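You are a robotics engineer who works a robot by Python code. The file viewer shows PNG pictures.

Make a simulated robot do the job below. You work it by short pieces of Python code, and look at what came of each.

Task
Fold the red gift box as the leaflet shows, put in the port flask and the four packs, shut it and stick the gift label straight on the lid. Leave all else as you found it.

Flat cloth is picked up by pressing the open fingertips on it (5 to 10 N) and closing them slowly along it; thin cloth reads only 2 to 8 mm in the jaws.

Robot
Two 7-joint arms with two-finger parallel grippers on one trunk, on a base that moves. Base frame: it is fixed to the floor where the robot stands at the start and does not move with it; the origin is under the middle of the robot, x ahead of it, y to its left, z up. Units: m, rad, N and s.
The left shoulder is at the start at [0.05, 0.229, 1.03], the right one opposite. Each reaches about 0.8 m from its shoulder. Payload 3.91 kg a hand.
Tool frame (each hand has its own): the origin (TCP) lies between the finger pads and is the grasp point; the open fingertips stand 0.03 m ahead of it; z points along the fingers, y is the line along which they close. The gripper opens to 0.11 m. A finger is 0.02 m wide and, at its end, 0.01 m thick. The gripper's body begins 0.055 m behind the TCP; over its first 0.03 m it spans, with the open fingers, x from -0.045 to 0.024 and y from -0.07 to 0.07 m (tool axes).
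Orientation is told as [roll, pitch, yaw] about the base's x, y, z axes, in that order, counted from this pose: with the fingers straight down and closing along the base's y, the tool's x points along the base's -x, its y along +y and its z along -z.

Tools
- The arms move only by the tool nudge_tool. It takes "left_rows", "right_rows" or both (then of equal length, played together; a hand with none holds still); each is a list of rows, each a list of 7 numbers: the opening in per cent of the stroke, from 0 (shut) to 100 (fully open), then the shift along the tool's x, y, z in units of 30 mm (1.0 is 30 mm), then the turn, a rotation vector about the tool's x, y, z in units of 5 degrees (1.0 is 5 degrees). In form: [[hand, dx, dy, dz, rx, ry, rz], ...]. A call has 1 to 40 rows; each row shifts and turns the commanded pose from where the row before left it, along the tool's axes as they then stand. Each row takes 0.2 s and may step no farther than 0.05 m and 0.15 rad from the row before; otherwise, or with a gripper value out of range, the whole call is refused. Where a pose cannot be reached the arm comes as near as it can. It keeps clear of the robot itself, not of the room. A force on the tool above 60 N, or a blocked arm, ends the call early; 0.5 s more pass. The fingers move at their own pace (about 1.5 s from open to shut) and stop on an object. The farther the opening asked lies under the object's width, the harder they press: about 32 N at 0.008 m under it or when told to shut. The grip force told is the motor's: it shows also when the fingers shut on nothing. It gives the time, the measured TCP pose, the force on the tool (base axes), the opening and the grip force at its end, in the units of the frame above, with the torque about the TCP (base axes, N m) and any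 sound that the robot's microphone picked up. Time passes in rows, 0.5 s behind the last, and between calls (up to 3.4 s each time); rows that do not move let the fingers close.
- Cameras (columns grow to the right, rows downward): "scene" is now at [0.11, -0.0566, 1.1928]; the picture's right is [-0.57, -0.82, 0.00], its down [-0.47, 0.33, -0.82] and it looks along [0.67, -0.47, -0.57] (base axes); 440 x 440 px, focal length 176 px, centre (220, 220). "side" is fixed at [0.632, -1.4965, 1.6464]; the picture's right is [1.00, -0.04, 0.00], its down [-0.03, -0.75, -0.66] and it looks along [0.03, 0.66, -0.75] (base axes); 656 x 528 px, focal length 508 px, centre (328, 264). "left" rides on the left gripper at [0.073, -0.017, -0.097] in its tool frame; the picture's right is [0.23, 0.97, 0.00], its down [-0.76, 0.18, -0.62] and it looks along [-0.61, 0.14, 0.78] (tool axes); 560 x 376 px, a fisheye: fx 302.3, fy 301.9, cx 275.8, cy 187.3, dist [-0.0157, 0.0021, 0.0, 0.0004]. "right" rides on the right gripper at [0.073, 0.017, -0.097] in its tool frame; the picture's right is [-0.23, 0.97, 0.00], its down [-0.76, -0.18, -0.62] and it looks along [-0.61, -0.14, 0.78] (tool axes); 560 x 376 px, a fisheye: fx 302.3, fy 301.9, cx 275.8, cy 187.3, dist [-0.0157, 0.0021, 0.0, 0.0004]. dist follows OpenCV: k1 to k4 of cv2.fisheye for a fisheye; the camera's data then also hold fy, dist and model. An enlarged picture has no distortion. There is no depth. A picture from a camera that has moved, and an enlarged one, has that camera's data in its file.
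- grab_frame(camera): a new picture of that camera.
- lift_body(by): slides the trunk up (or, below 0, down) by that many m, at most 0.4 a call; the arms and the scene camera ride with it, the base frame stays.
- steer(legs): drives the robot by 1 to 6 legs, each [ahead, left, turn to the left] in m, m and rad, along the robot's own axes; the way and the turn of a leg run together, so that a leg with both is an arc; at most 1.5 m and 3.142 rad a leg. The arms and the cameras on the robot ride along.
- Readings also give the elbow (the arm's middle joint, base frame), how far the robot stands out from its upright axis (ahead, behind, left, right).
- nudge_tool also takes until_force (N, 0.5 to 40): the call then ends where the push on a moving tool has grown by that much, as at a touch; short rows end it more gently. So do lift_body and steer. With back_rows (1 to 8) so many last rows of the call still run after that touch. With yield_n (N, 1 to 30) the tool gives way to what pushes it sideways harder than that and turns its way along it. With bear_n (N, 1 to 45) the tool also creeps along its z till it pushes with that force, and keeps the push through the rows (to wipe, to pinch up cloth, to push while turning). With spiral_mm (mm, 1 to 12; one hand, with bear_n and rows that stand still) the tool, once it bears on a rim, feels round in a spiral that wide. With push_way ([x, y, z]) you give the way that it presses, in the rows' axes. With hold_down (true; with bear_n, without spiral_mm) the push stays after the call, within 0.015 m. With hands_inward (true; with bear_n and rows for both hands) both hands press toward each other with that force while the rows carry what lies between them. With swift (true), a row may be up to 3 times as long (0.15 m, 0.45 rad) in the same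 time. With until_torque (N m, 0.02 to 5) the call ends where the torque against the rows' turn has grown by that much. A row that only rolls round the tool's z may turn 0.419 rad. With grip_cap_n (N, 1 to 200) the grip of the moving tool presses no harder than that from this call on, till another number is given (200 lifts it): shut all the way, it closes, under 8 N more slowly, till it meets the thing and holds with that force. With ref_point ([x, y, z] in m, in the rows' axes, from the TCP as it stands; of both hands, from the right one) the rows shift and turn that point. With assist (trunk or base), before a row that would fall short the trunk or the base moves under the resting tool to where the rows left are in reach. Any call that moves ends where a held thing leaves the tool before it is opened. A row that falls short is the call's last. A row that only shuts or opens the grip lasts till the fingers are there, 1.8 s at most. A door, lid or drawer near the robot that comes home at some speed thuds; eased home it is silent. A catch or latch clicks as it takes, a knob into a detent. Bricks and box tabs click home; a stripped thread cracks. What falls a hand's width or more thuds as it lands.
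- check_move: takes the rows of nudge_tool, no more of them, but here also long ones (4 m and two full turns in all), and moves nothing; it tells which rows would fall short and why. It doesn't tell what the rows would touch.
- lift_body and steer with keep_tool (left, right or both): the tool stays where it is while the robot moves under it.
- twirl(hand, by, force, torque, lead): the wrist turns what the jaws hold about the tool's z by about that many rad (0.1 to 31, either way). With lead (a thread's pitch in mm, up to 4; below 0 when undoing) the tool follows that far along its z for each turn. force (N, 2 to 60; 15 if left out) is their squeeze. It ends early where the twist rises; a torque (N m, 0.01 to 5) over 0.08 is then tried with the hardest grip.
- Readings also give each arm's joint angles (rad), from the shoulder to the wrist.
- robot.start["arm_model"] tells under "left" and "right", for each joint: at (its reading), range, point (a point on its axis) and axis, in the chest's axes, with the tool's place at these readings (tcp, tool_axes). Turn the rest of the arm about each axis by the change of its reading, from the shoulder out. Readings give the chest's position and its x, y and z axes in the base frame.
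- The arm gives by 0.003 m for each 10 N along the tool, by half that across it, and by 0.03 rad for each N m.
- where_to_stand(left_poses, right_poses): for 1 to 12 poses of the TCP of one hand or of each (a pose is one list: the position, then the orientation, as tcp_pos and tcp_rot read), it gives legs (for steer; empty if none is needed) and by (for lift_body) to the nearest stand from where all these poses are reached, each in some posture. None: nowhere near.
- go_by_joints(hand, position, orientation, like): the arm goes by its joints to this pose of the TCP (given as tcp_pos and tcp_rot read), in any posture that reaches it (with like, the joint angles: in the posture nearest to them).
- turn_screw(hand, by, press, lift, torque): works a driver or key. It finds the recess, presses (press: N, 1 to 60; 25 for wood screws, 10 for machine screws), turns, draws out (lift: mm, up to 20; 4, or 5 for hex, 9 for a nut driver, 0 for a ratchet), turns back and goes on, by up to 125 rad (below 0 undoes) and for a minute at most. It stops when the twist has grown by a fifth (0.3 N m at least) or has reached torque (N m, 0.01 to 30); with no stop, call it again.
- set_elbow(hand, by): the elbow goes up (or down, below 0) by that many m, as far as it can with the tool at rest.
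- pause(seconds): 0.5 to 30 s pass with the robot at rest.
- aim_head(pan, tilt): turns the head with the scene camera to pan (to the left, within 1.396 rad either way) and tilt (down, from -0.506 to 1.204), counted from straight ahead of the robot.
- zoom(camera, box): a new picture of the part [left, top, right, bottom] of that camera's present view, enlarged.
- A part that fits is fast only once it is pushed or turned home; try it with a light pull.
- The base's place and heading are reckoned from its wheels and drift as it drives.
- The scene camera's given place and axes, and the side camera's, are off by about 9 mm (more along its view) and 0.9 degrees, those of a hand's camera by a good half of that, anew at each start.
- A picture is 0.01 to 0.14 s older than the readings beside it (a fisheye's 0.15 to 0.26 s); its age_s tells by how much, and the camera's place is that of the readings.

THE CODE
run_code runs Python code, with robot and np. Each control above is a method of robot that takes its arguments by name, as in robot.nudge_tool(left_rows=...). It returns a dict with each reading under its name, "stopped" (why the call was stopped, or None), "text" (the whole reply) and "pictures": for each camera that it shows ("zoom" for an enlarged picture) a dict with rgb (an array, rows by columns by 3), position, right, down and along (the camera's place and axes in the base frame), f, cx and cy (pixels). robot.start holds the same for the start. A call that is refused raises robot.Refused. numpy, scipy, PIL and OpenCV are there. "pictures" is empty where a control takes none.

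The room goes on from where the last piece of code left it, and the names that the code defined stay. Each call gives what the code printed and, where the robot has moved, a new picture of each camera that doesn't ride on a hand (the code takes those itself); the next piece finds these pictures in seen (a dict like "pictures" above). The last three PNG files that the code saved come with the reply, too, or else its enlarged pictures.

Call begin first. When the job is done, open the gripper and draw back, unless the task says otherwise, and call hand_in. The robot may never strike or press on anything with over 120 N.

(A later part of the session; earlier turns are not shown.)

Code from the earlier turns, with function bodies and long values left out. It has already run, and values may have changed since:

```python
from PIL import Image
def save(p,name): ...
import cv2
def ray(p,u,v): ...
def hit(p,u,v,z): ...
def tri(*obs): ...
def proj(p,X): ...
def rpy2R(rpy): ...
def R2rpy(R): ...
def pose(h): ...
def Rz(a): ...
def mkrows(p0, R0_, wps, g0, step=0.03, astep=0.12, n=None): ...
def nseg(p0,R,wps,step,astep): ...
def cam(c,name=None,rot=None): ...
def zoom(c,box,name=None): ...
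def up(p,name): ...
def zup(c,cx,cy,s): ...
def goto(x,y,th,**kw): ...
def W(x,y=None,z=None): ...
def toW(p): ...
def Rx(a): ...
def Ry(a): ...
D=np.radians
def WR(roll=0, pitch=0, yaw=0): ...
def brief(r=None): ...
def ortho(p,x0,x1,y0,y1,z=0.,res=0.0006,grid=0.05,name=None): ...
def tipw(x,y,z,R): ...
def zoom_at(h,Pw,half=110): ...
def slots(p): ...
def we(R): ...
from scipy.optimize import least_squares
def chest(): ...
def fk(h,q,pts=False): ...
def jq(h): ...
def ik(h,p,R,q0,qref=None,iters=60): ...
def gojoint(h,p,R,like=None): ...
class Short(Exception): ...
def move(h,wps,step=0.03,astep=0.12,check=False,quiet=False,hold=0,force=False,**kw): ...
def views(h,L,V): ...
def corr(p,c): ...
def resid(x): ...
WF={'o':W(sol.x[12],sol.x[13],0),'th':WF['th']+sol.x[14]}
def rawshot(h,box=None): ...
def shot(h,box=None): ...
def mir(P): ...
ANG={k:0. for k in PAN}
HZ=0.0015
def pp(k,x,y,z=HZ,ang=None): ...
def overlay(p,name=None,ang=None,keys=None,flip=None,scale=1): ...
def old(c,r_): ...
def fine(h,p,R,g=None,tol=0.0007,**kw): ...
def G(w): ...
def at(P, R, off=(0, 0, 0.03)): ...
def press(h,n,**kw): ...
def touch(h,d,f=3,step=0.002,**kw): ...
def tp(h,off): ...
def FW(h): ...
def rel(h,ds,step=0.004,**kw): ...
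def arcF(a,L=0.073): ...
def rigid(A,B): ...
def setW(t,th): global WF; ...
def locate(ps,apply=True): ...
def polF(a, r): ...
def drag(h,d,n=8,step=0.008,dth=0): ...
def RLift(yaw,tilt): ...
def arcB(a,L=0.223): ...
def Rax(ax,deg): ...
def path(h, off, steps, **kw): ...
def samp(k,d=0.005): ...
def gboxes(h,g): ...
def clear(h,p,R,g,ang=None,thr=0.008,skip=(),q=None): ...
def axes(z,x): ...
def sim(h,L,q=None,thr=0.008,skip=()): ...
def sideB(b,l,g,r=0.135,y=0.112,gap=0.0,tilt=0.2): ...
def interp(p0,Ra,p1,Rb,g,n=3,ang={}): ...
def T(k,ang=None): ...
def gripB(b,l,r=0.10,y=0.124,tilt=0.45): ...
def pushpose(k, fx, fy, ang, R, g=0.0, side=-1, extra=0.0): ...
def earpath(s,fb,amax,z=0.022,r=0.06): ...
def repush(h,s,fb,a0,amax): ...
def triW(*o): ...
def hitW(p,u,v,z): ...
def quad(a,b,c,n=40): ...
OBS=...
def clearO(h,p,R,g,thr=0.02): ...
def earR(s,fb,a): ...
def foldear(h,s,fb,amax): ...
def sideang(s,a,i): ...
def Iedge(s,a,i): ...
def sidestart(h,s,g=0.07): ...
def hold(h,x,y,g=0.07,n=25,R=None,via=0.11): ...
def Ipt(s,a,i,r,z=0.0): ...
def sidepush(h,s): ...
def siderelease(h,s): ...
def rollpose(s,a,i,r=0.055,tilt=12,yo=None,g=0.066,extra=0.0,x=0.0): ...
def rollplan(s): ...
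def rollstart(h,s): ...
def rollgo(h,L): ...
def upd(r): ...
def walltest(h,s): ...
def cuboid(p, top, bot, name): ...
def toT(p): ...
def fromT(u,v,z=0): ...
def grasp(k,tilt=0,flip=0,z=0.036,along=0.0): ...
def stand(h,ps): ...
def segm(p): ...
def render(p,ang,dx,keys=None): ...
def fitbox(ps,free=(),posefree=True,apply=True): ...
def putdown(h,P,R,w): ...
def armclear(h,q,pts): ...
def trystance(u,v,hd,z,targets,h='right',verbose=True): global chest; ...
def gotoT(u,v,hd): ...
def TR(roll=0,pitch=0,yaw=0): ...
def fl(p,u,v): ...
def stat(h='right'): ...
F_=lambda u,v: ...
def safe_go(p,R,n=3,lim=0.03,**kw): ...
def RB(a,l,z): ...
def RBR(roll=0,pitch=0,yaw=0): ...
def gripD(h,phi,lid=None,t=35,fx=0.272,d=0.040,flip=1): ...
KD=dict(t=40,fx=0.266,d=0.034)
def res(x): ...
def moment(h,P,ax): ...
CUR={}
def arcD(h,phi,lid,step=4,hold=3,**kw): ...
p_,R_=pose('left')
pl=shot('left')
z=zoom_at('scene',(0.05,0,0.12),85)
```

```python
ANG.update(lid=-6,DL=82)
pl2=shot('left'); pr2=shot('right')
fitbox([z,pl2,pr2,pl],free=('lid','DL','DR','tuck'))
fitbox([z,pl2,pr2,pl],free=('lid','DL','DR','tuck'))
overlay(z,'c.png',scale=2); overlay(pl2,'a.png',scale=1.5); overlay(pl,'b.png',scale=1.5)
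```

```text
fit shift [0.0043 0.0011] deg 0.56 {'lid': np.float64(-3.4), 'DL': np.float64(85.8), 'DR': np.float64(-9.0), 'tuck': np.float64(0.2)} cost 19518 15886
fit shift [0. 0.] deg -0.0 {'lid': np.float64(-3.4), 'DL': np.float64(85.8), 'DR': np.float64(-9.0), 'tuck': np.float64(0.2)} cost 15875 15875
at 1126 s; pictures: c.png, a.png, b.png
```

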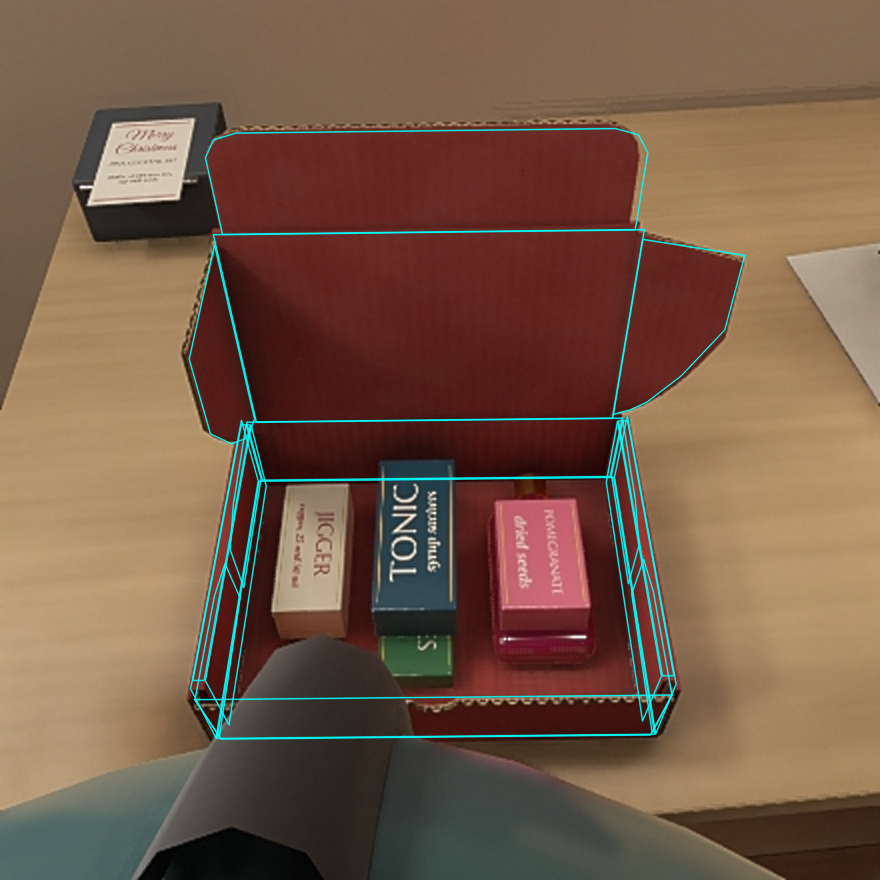

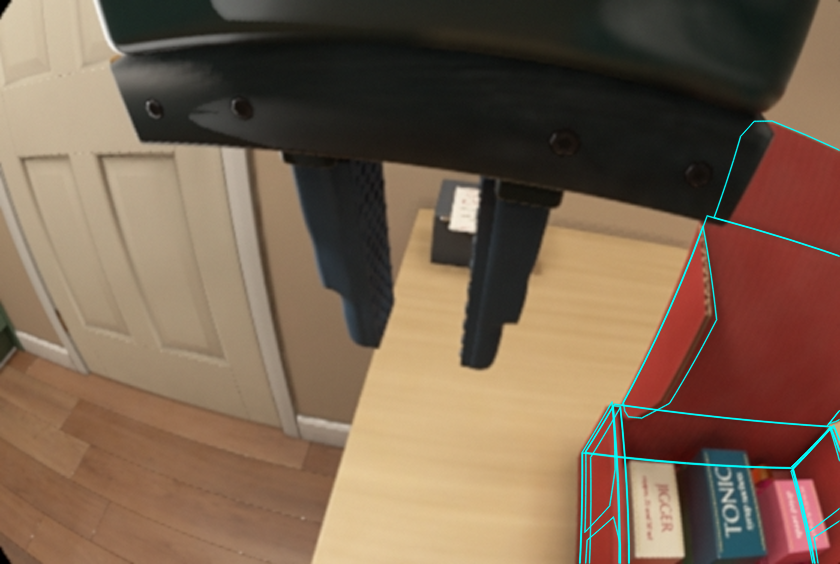

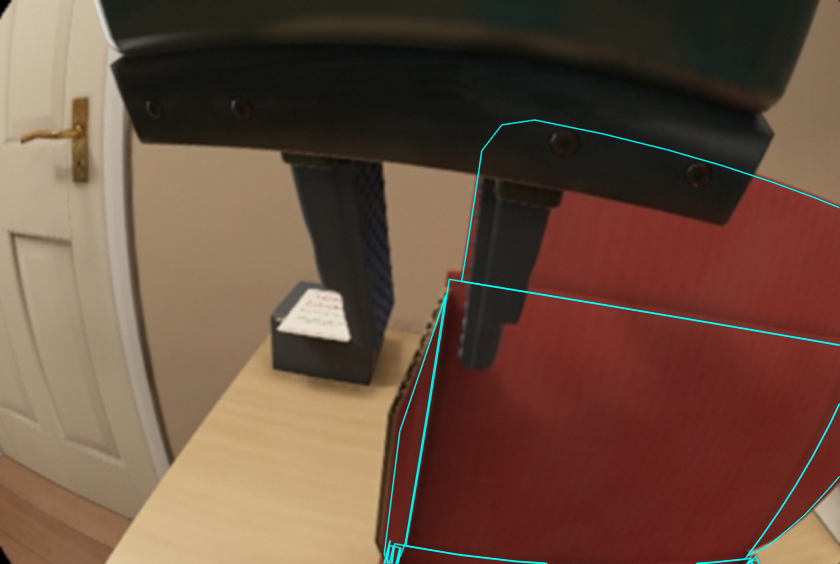

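```python
ANG.update(DR=0,tuck=0,lid=-6,DL=81)
p_,R_,A=gripD('right',0,**KD)
pre=p_-R_[:,2]*0.06
q,e,a=ik('right',pre,R_,jq('right')); print(q.round(2),e,armclear('right',q,OBS['leaflet']),clearO('right',pre,R_,0.03,0.05))
move('right',[(pre,R_,G(0.035))],quiet=True,hold=2); stat()
pr=shot('right',[150,0,430,280]); 
Image.fromarray(np.hstack([pr['rgb'][::-1,::-1],overlay(pr)])).save('a.png')
z=zoom_at('scene',(0.05,0,0.12),85); Image.fromarray(cv2.resize(z['rgb'],None,fx=2,fy=2,interpolation=cv2.INTER_CUBIC)).save('c.png')
```

```text
[ 0.91  0.91 -0.81  1.51  1.99 -1.44 -1.11] 4.577566798522237e-16 0.14447184177978412 []
T [ 0.2085 -0.5471  0.2413] q [ 0.99  0.94 -0.95  1.5   2.07 -1.38 -1.15] elbow [-0.074 -0.782  0.337] arm clear 0.143 [] F [-0.2  0.2  1.1]
at 1130 s; pictures: scene, side, a.png, c.png
```

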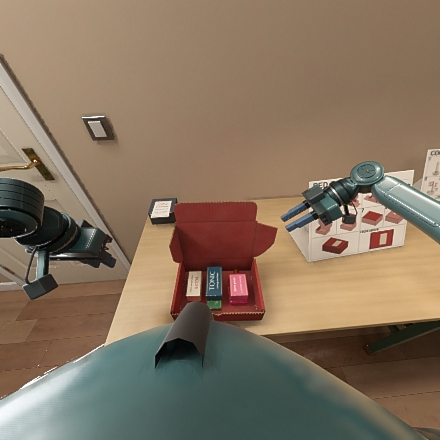

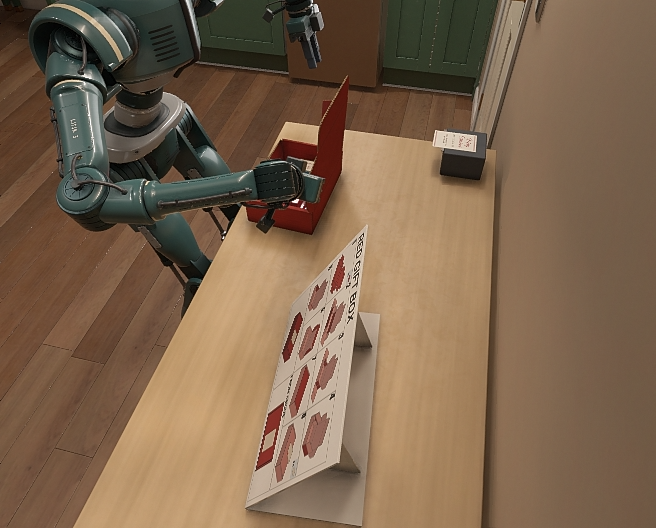

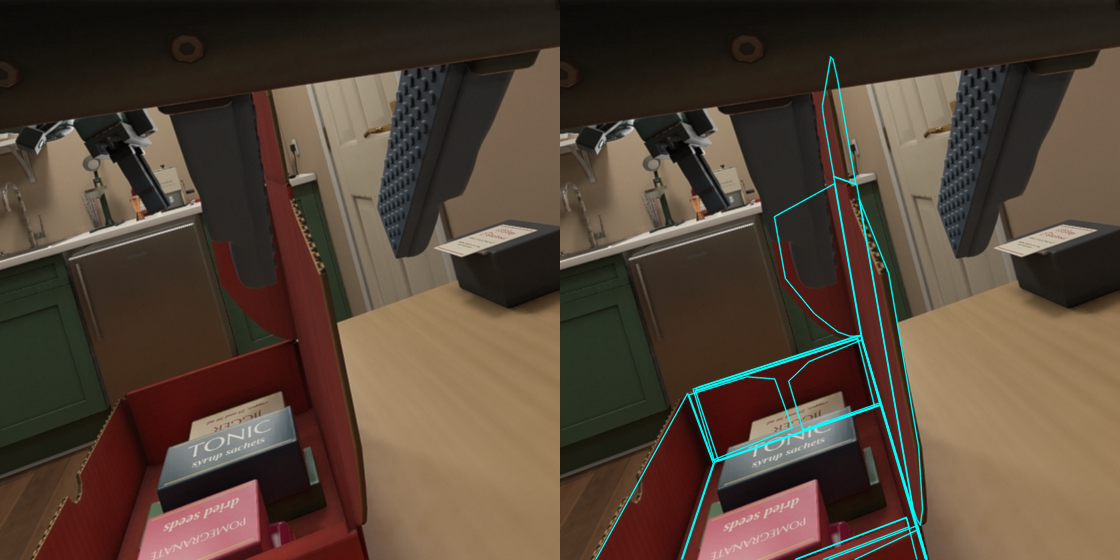

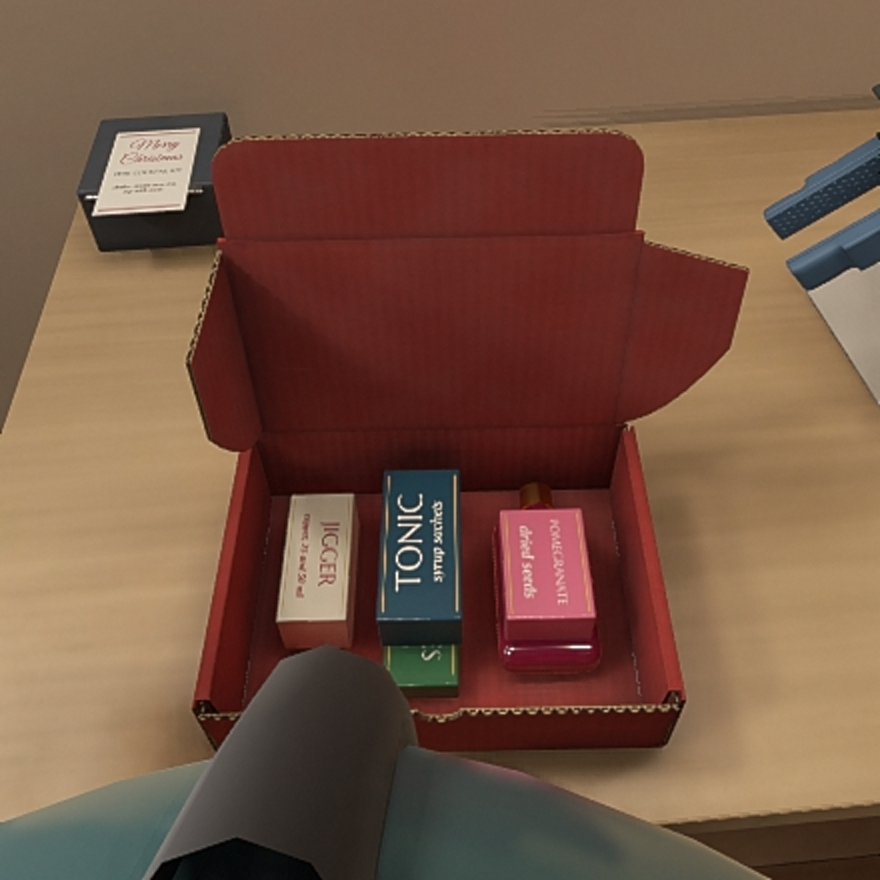

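```python
def fitpts(obs,free,apply=True,prior=0.15):
    def un(x):
        A=dict(ANG); A.update({k:ANG[k]+x[3+i] for i,k in enumerate(free)}); return A
    def f(x):
        A=un(x); out=[]
        for p,k,fx,fy,u,v in obs:
            P=Rz(D(x[2]))@pp(k,fx,fy,HZ,A)+[x[0]*.001,x[1]*.001,0]
            dist=np.linalg.norm(W(P)-p['position'])
            out+=list((proj(p,W(P))[0]-[u,v])*dist/p['f']*1000)
        return np.r_[out,prior*x[3:]]
    s=least_squares(f,np.zeros(3+len(free))); A=un(s.x)
    print('shift mm',s.x[:2].round(1),'deg',s.x[2].round(2),{k:round(float(A[k]),1) for k in free}); print('res mm',s.fun[:2*len(obs)].reshape(-1,2).round(1).tolist())
    if apply: ANG.update(A); setW(s.x[:2]*.001,D(s.x[2]))
def O(p,flip,sc,L):
    H_,W_=p['rgb'].shape[:2]
    return [(p,k,fx,fy,(W_-u/sc) if flip else u/sc,(H_-v/sc) if flip else v/sc) for k,fx,fy,u,v in L]
obs=O(pr,1,1,[('lid',.32,-.118,289,186),('DR',.291,-.182,323,274),('lid',.156,-.118,358,527),('lid',.156,.118,296,341),('SL',-.084,.201,127,395)])
obs+=O(z,0,2,[('lid',.32,.118,217,237),('lid',.32,-.118,644,232),('DR',.291,-.182,749,269),('DR',.229,-.182,731,346),('DL',.291,.182,188,362),('DL',.229,.182,208,441),('lid',.156,-.118,622,427),('F',-.157,-.1245,681,705),('F',-.157,.1245,197,715),('base',-.084,-.127,666,744),('tuck',.387,-.095,603,130),('tuck',.387,.095,250,137)])
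fitpts(obs,('B','F','lid','DL','DR','tuck'))
overlay(z,'c.png',scale=2); overlay(pr,'a.png',scale=1.5)
```

```text
shift mm [-3.1 -1. ] deg 0.89 {'B': 90.2, 'F': 87.7, 'lid': -5.5, 'DL': 82.3, 'DR': -0.2, 'tuck': -1.9}
res mm [[-2.5, 0.4], [-2.0, 0.4], [3.5, 7.3], [-2.1, -0.7], [-0.3, 3.4], [0.8, 2.7], [1.5, 0.1], [1.9, 0.4], [1.5, 1.0], [-0.3, 0.7], [0.2, 0.8], [-3.1, 1.5], [0.3, -0.5], [3.7, 1.1], [-1.2, 1.5], [6.8, -2.0], [-3.9, -1.4]]
at 1130 s; pictures: c.png, a.png
```

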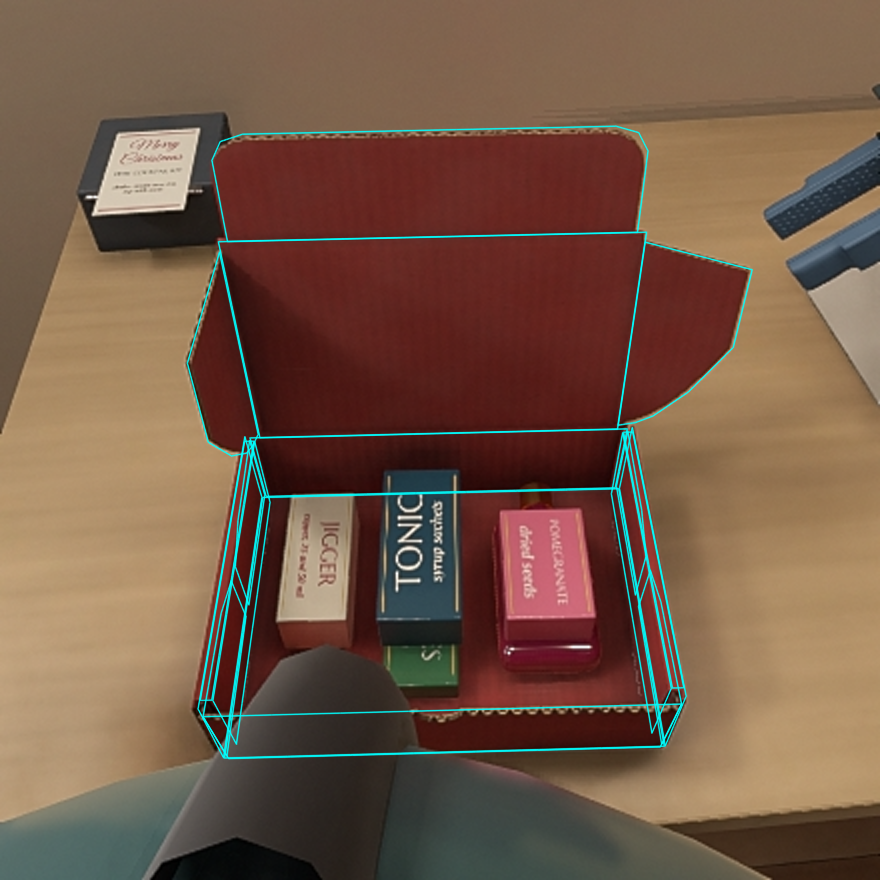

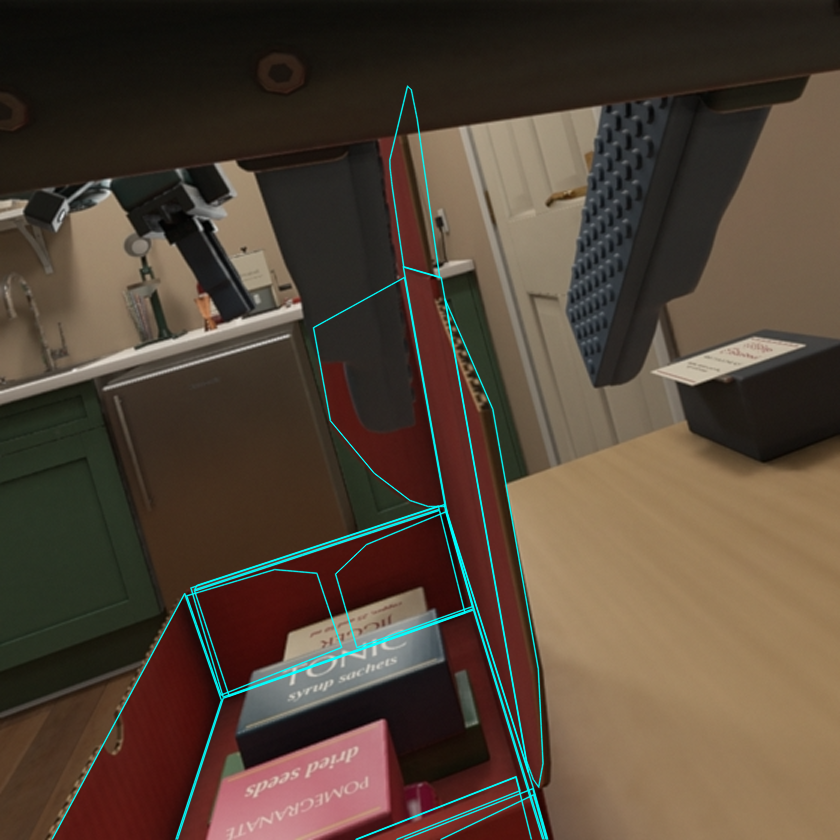

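```python
ANG.update(DR=0,lid=-5.0)
KD=dict(t=37,fx=0.266,d=0.035)
p_,R_,A=gripD('right',0,**KD)
move('right',[(p_-R_[:,2]*0.045,R_,G(0.03))],quiet=True); fine('right',p_-R_[:,2]*0.045,R_)
r=move('right',[(p_,R_)],step=0.005,until_force=4,quiet=True); print(r['stopped'])
if not r['stopped']:
    fine('right',p_,R_)
    r=move('right',[(None,None,0)],hold=5,grip_cap_n=200,quiet=True); print(FW('right'),r['right_finger_gap'],r['right_finger_force'])
    CUR['right']=(0,ANG['lid'])
    for ph,l in((25,-8),(50,-13),(75,-18),(95,-21)): arcD('right',ph,l)
z=zoom_at('scene',(0.05,0,0.12),85); overlay(z,'c.png',{**ANG,'lid':-21,'DR':95},scale=1.5)
```

```text
None
[1.4 0.9 1.1] 0.0024 31.9
25 -8 F [ 1.7 -2.3  2.1] Mlid 0.06 Mflap -0.18 gap 0.0024 [ 0.83  1.06 -1.01  1.88  1.78 -0.85 -0.6 ] None
50 -13 F [-0.6 -2.3  1.1] Mlid 0.14 Mflap -0.10 gap 0.0023 [ 0.91  1.06 -1.11  2.13  1.14 -0.86  0.37] None
75 -18 F [0.4 0.  2.9] Mlid 0.14 Mflap -0.11 gap 0.0023 [ 0.95  0.84 -1.13  2.21  0.75 -1.35  1.  ] None
95 -21 F [-0.2 -0.8  6.9] Mlid 0.15 Mflap -0.10 gap 0.0023 [ 1.03  0.57 -1.2   2.1   0.62 -1.76  1.31] None
at 1146 s; pictures: scene, side, c.png
```

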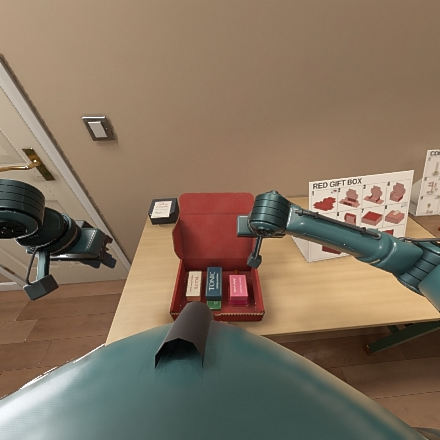

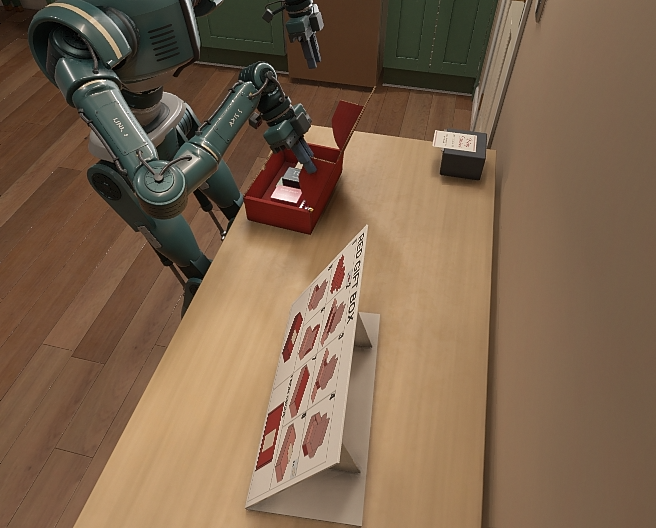

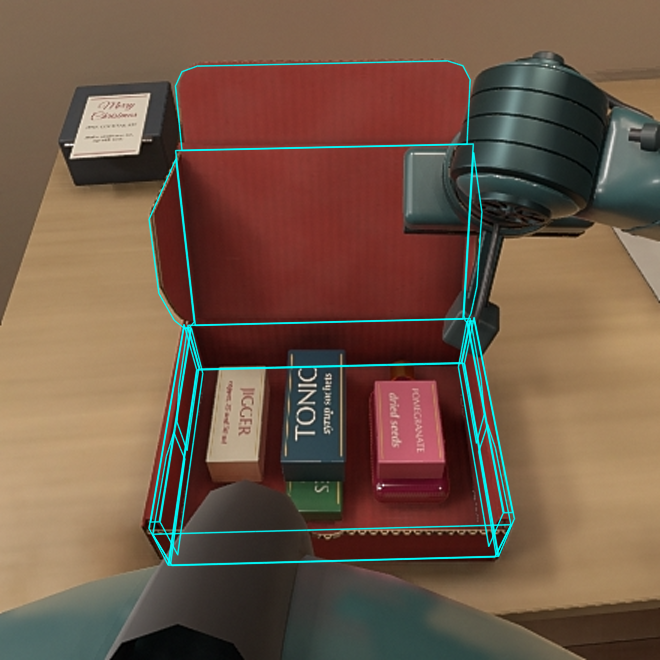

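```python
OFF={'left':np.zeros(3),'right':np.array([0,0,0.0015])}
_gD=gripD
def gripD(h,*a,**k):
    p_,R_,A=_gD(h,*a,**k); return p_+Rz(WF['th'])@OFF[h],R_,A
for ph,l in((110,-22),(122,-22),(133,-22)): arcD('right',ph,l,hold=4)
arcD('right',92,-16)
r=move('right',[(None,None,G(0.025))],hold=4,quiet=True)
p_,R_=pose('right'); move('right',[(p_-R_[:,2]*0.055,R_)],step=0.012,quiet=True,hold=2)
move('right',[(W(-0.04,-0.26,0.26),WR(0,-15,0))],quiet=True,hold=2)
z=zoom_at('scene',(0.05,0,0.12),85); overlay(z,'c.png',{**ANG,'lid':-5,'DR':91},scale=2)
```

```text
110 -22 F [ 1.6 -0.5  8. ] Mlid 0.10 Mflap -0.11 gap 0.0021 [ 1.12  0.41 -1.3   1.96  0.63 -1.96  1.53] None
122 -22 F [1.6 1.9 7.5] Mlid 0.19 Mflap -0.10 gap 0.0021 [ 1.27  0.3  -1.47  1.8   0.76 -2.01  1.77] None
133 -22 F [3.8 2.8 7.1] Mlid 0.13 Mflap -0.06 gap 0.0021 [ 1.42  0.18 -1.64  1.63  0.96 -2.01  1.98] None
92 -16 F [0.7 0.5 6.2] Mlid 0.24 Mflap -0.04 gap 0.002 [ 1.55  0.66 -1.79  2.2   0.77 -1.44  1.67] None
at 1159 s; pictures: scene, side, c.png
```

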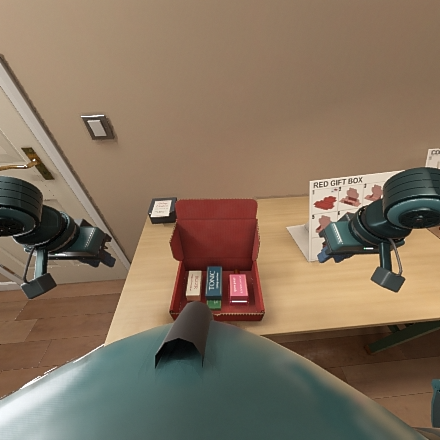

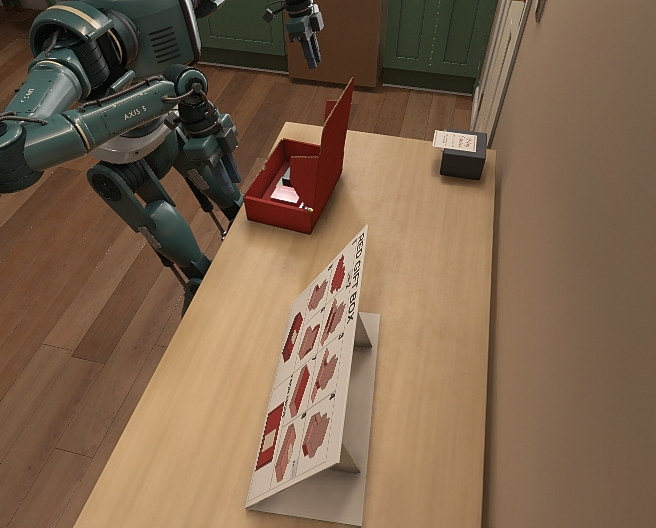

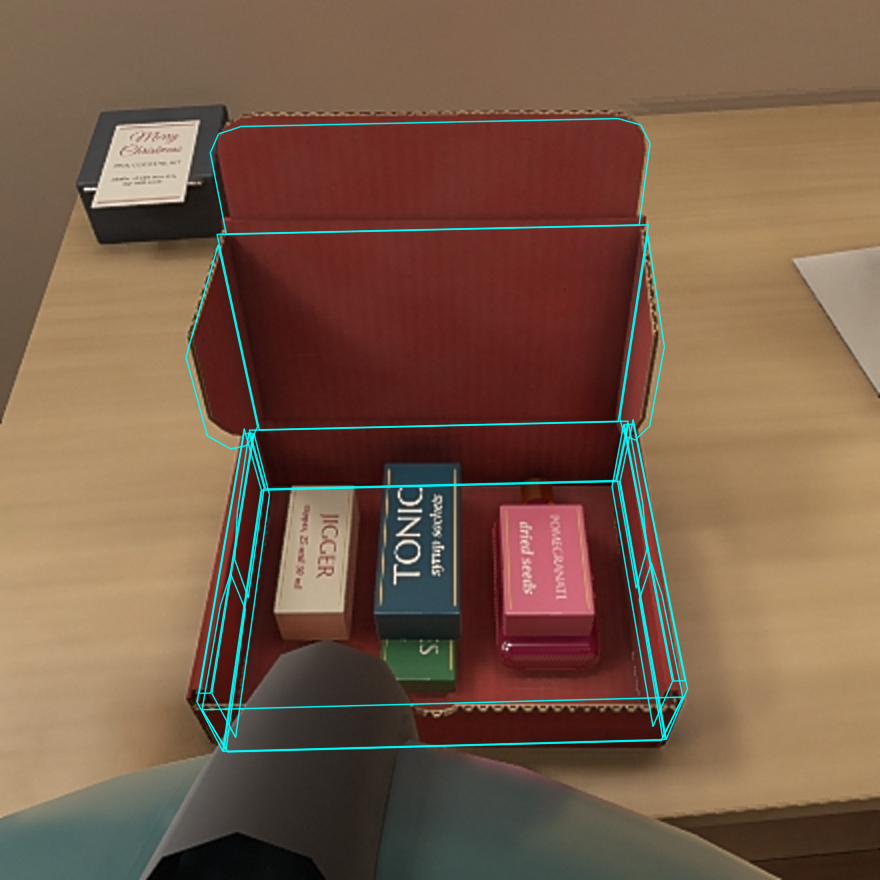

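```python
ANG.update(DR=91,lid=-8)
obs=O(z,0,2,[('lid',.32,.118,222,220),('lid',.32,-.118,646,217),('DR',.291,-.182,659,338),('DL',.291,.182,191,335),('DL',.229,.182,210,418),('F',-.157,-.1245,679,708),('F',-.157,.1245,193,706),('base',-.084,-.127,665,744),('base',.084,-.118,618,487),('lid',.156,-.118,620,424)])
fitpts(obs,('lid','DL','DR'))
overlay(z,'c.png',scale=2)
pl=zoom_at('left',(0.05,0.05,0.14),130); pr=zoom_at('right',(0.05,-0.05,0.14),130)
overlay(pl,'a.png',scale=1.5); overlay(pr,'b.png',scale=1.5)
```

```text
shift mm [-0.8  0.5] deg -1.45 {'lid': -8.8, 'DL': 82.6, 'DR': 93.3}
res mm [[2.0, 0.1], [2.2, 0.6], [0.1, -1.8], [-0.0, 0.3], [-0.1, 1.4], [0.1, -1.6], [2.9, -0.6], [-2.0, 2.2], [-6.1, -0.4], [1.1, 1.6]]
at 1159 s; pictures: c.png, a.png, b.png
```

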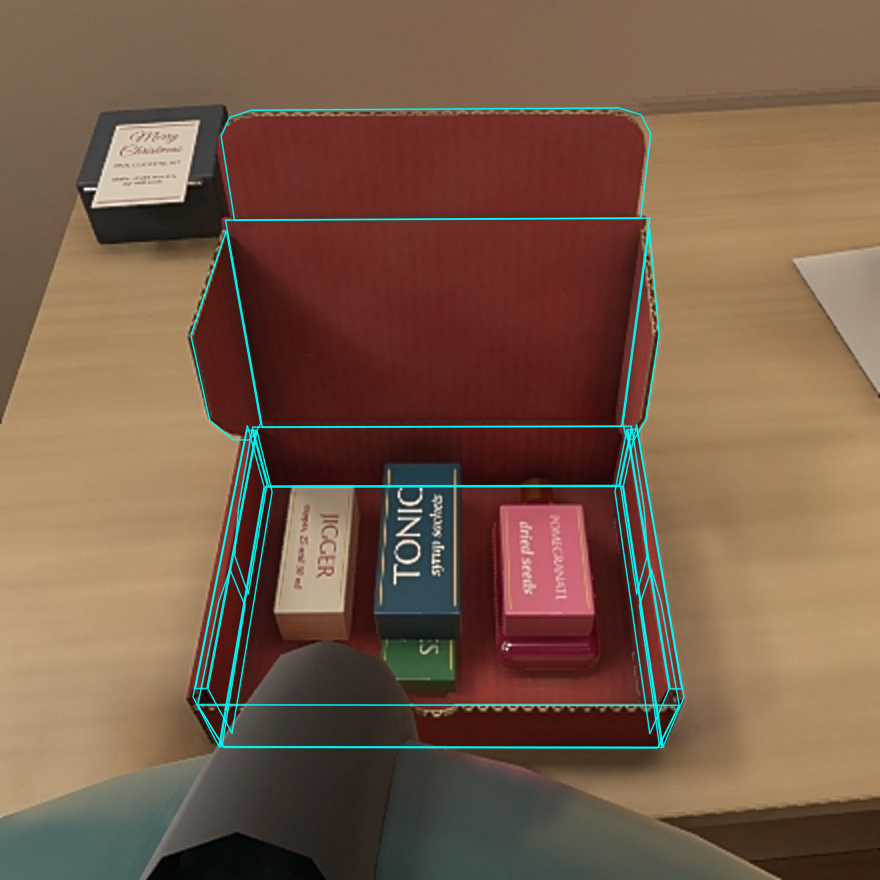

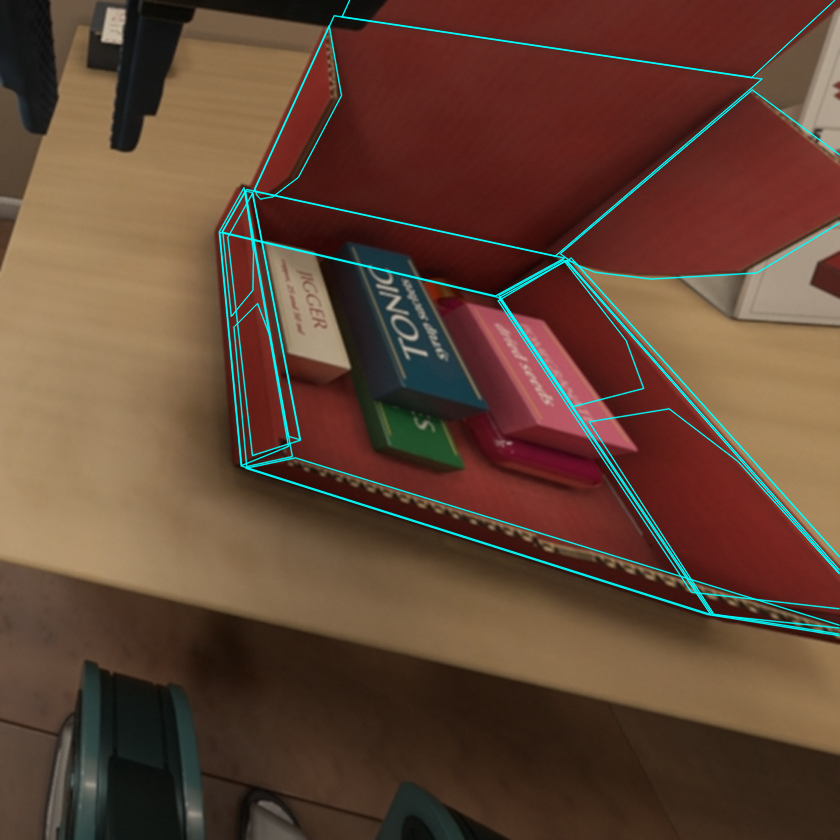

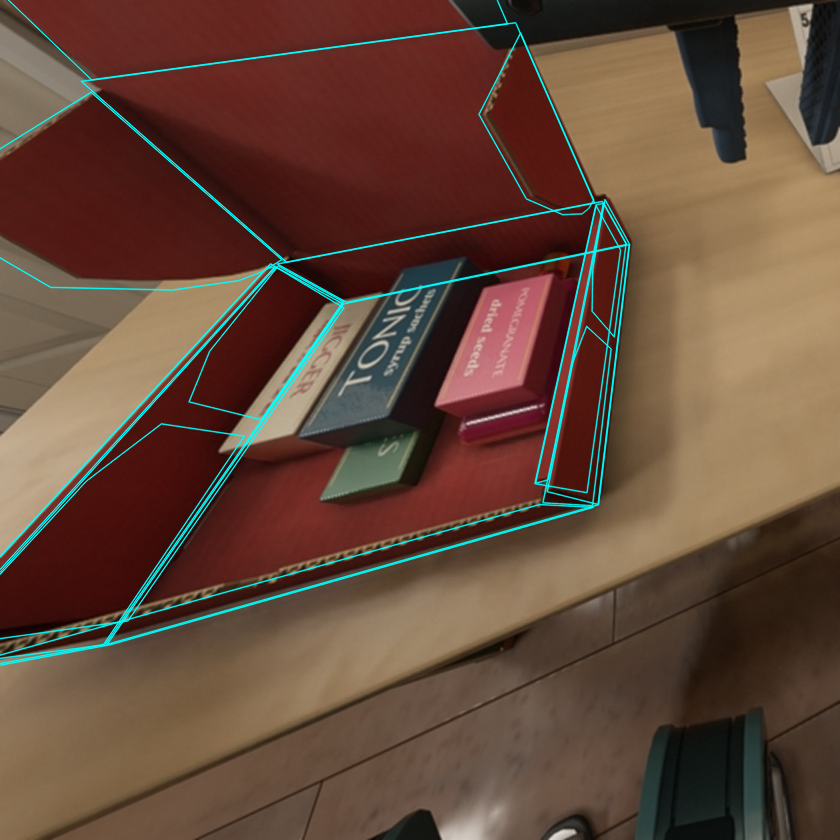

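```python
setW(np.array([-0.0005,0.001]),0); ANG.update(DL=82,F=86.5)
KD=dict(t=39,fx=0.266,d=0.035); OFF['left']=np.zeros(3)
p_,R_,A=gripD('left',82,**KD)
move('left',[(p_-R_[:,2]*0.07,R_,G(0.03))],quiet=True); fine('left',p_-R_[:,2]*0.045,R_)
r=move('left',[(p_,R_)],step=0.005,until_force=4,quiet=True); print(r['stopped'])
if not r['stopped']:
    fine('left',p_,R_)
    r=move('left',[(None,None,0)],hold=5,quiet=True); print(FW('left'),r['left_finger_gap'],r['left_finger_force'])
    CUR['left']=(82,ANG['lid'])
    for ph,l in((100,-15),(120,-21),(132,-21)): arcD('left',ph,l,hold=4)
    arcD('left',92,-14)
    r=move('left',[(None,None,G(0.025))],hold=4,quiet=True)
    p_,R_=pose('left'); move('left',[(p_-R_[:,2]*0.055,R_)],step=0.012,quiet=True,hold=2)
    move('left',[(W(-0.04,0.26,0.26),WR(0,-15,0))],quiet=True,hold=2)
z=zoom_at('scene',(0.05,0,0.12),85); overlay(z,'c.png',{**ANG,'DL':92},scale=2)
```

```text
CHECK left hand would fall short: row 2, 3, 4, 5 (row 2: joint 4 at its end (1 is at the shoulder); short by 0.014 m and 0.052 rad; the last pose is in reach with the trunk moved by 0.05 m; with assist the robot looks for a place from which the rows are in reach)
Traceback (most recent call last):
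  File "code160", line 4, in <module>
    move('left',[(p_-R_[:,2]*0.07,R_,G(0.03))],quiet=True); fine('left',p_-R_[:,2]*0.045,R_)
    ~~~~^^^^^^^^^^^^^^^^^^^^^^^^^^^^^^^^^^^^^^^^^^^^^^^^^^
  File "code19", line 12, in move
    if not force: raise Short(c)
                  ^^^^^^^^^^^^^^
Short: left hand would fall short: row 2, 3, 4, 5 (row 2: joint 4 at its end (1 is at the shoulder); short by 0.014 m and 0.052 rad; the last pose is in reach with the trunk moved by 0.05 m; with assist the robot looks for a place from which the rows are in reach)
at 1159 s; pictures: scene, side
```

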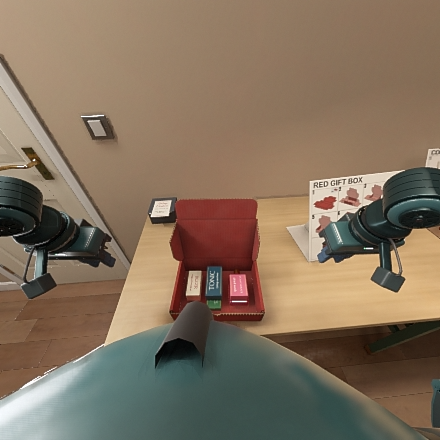

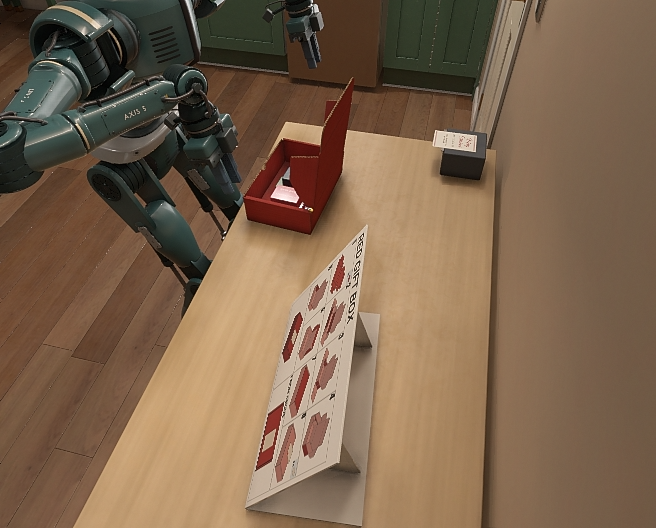

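```python
r=upd(robot.steer(legs=[[-0.05,0,0]]))
z=zoom_at('scene',(0.05,0,0.12),80); overlay(z,'c.png',scale=2)
p_,R_,A=gripD('left',82,**KD)
move('left',[(p_-R_[:,2]*0.06,R_,G(0.03))],quiet=True); fine('left',p_-R_[:,2]*0.045,R_)
pl=shot('left'); overlay(pl,'a.png',scale=1.5)
```

```text
at 1164 s; pictures: scene, side, c.png, a.png
```

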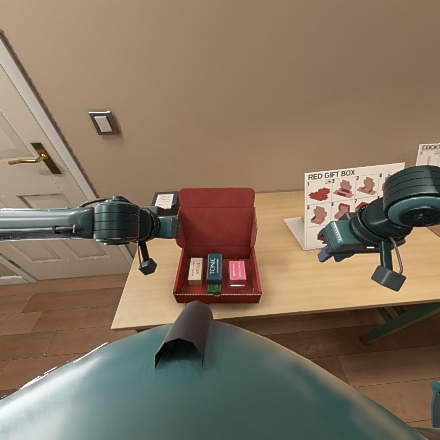

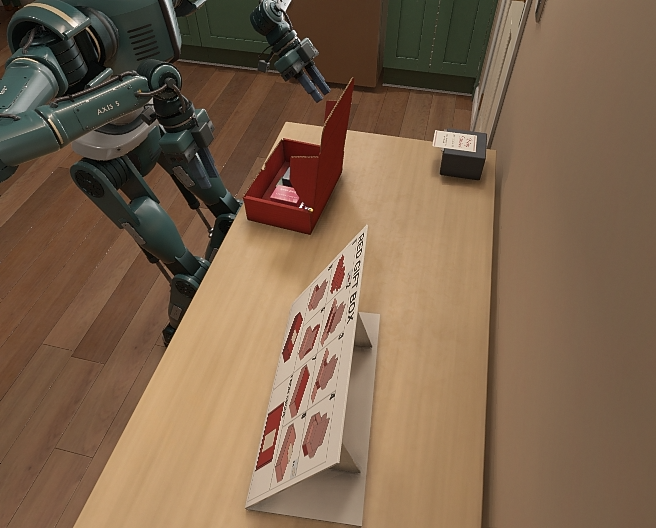

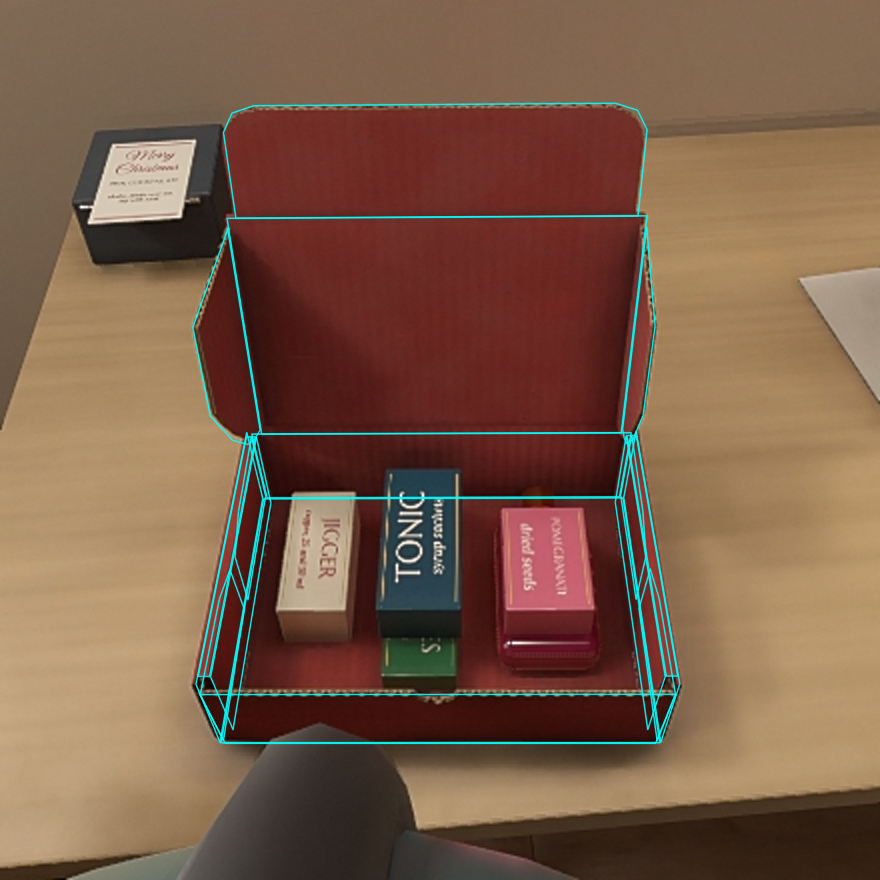

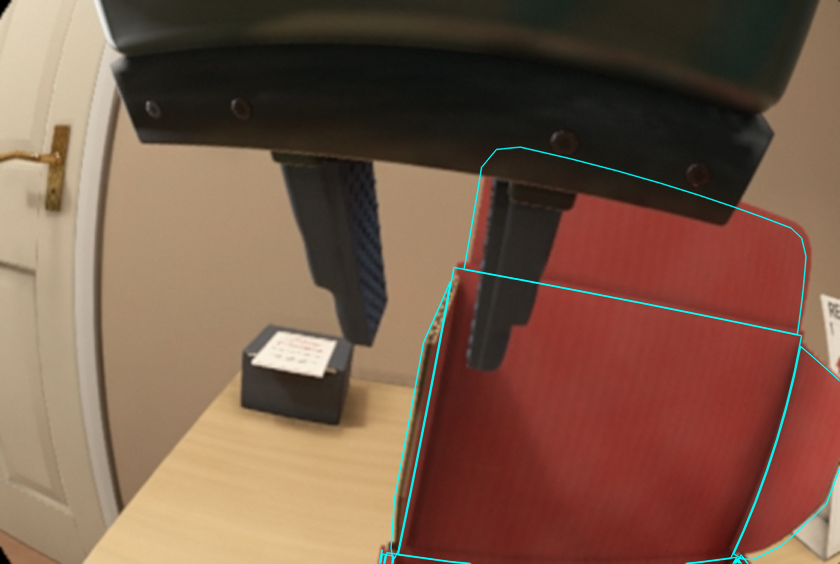

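```python
setW(np.array([0.0005,-0.0007]),0)
p_,R_,A=gripD('left',82,**KD)
r=move('left',[(p_,R_)],step=0.005,until_force=4,quiet=True); print(r['stopped'])
if not r['stopped']:
    fine('left',p_,R_)
    r=move('left',[(None,None,0)],hold=5,quiet=True); print(FW('left'),r['left_finger_gap'],r['left_finger_force'])
    CUR['left']=(82,ANG['lid'])
    for ph,l in((100,-11),(120,-14),(132,-16)): arcD('left',ph,l,hold=4)
    arcD('left',92,-11)
    r=move('left',[(None,None,G(0.025))],hold=4,quiet=True)
    p_,R_=pose('left'); move('left',[(p_-R_[:,2]*0.055,R_)],step=0.012,quiet=True,hold=2)
    move('left',[(W(-0.04,0.26,0.26),WR(0,-15,0))],quiet=True,hold=2)
z=zoom_at('scene',(0.05,0,0.12),80); overlay(z,'c.png',{**ANG,'DL':92},scale=2)
```

```text
None
[-0.9 -1.1 -0.1] 0.002 31.8
100 -11 F [-0.3  1.8  3.6] Mlid 0.05 Mflap -0.08 gap 0.0023 [ 1.4   0.59 -1.65  2.07  0.66 -1.6   1.68] None
120 -14 F [1.4 2.5 2.6] Mlid 0.05 Mflap -0.14 gap 0.0024 [ 1.4   0.34 -1.61  1.78  0.78 -1.85  1.86] None
132 -16 F [1.4 2.3 5. ] Mlid 0.12 Mflap -0.15 gap 0.0028 [ 1.49  0.2  -1.72  1.57  0.97 -1.88  1.99] None
92 -11 F [0.9 2.2 2.2] Mlid 0.12 Mflap 0.00 gap 0.0023 [ 1.57  0.65 -1.84  2.1   0.72 -1.36  1.65] None
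at 1182 s; pictures: scene, side, c.png
```

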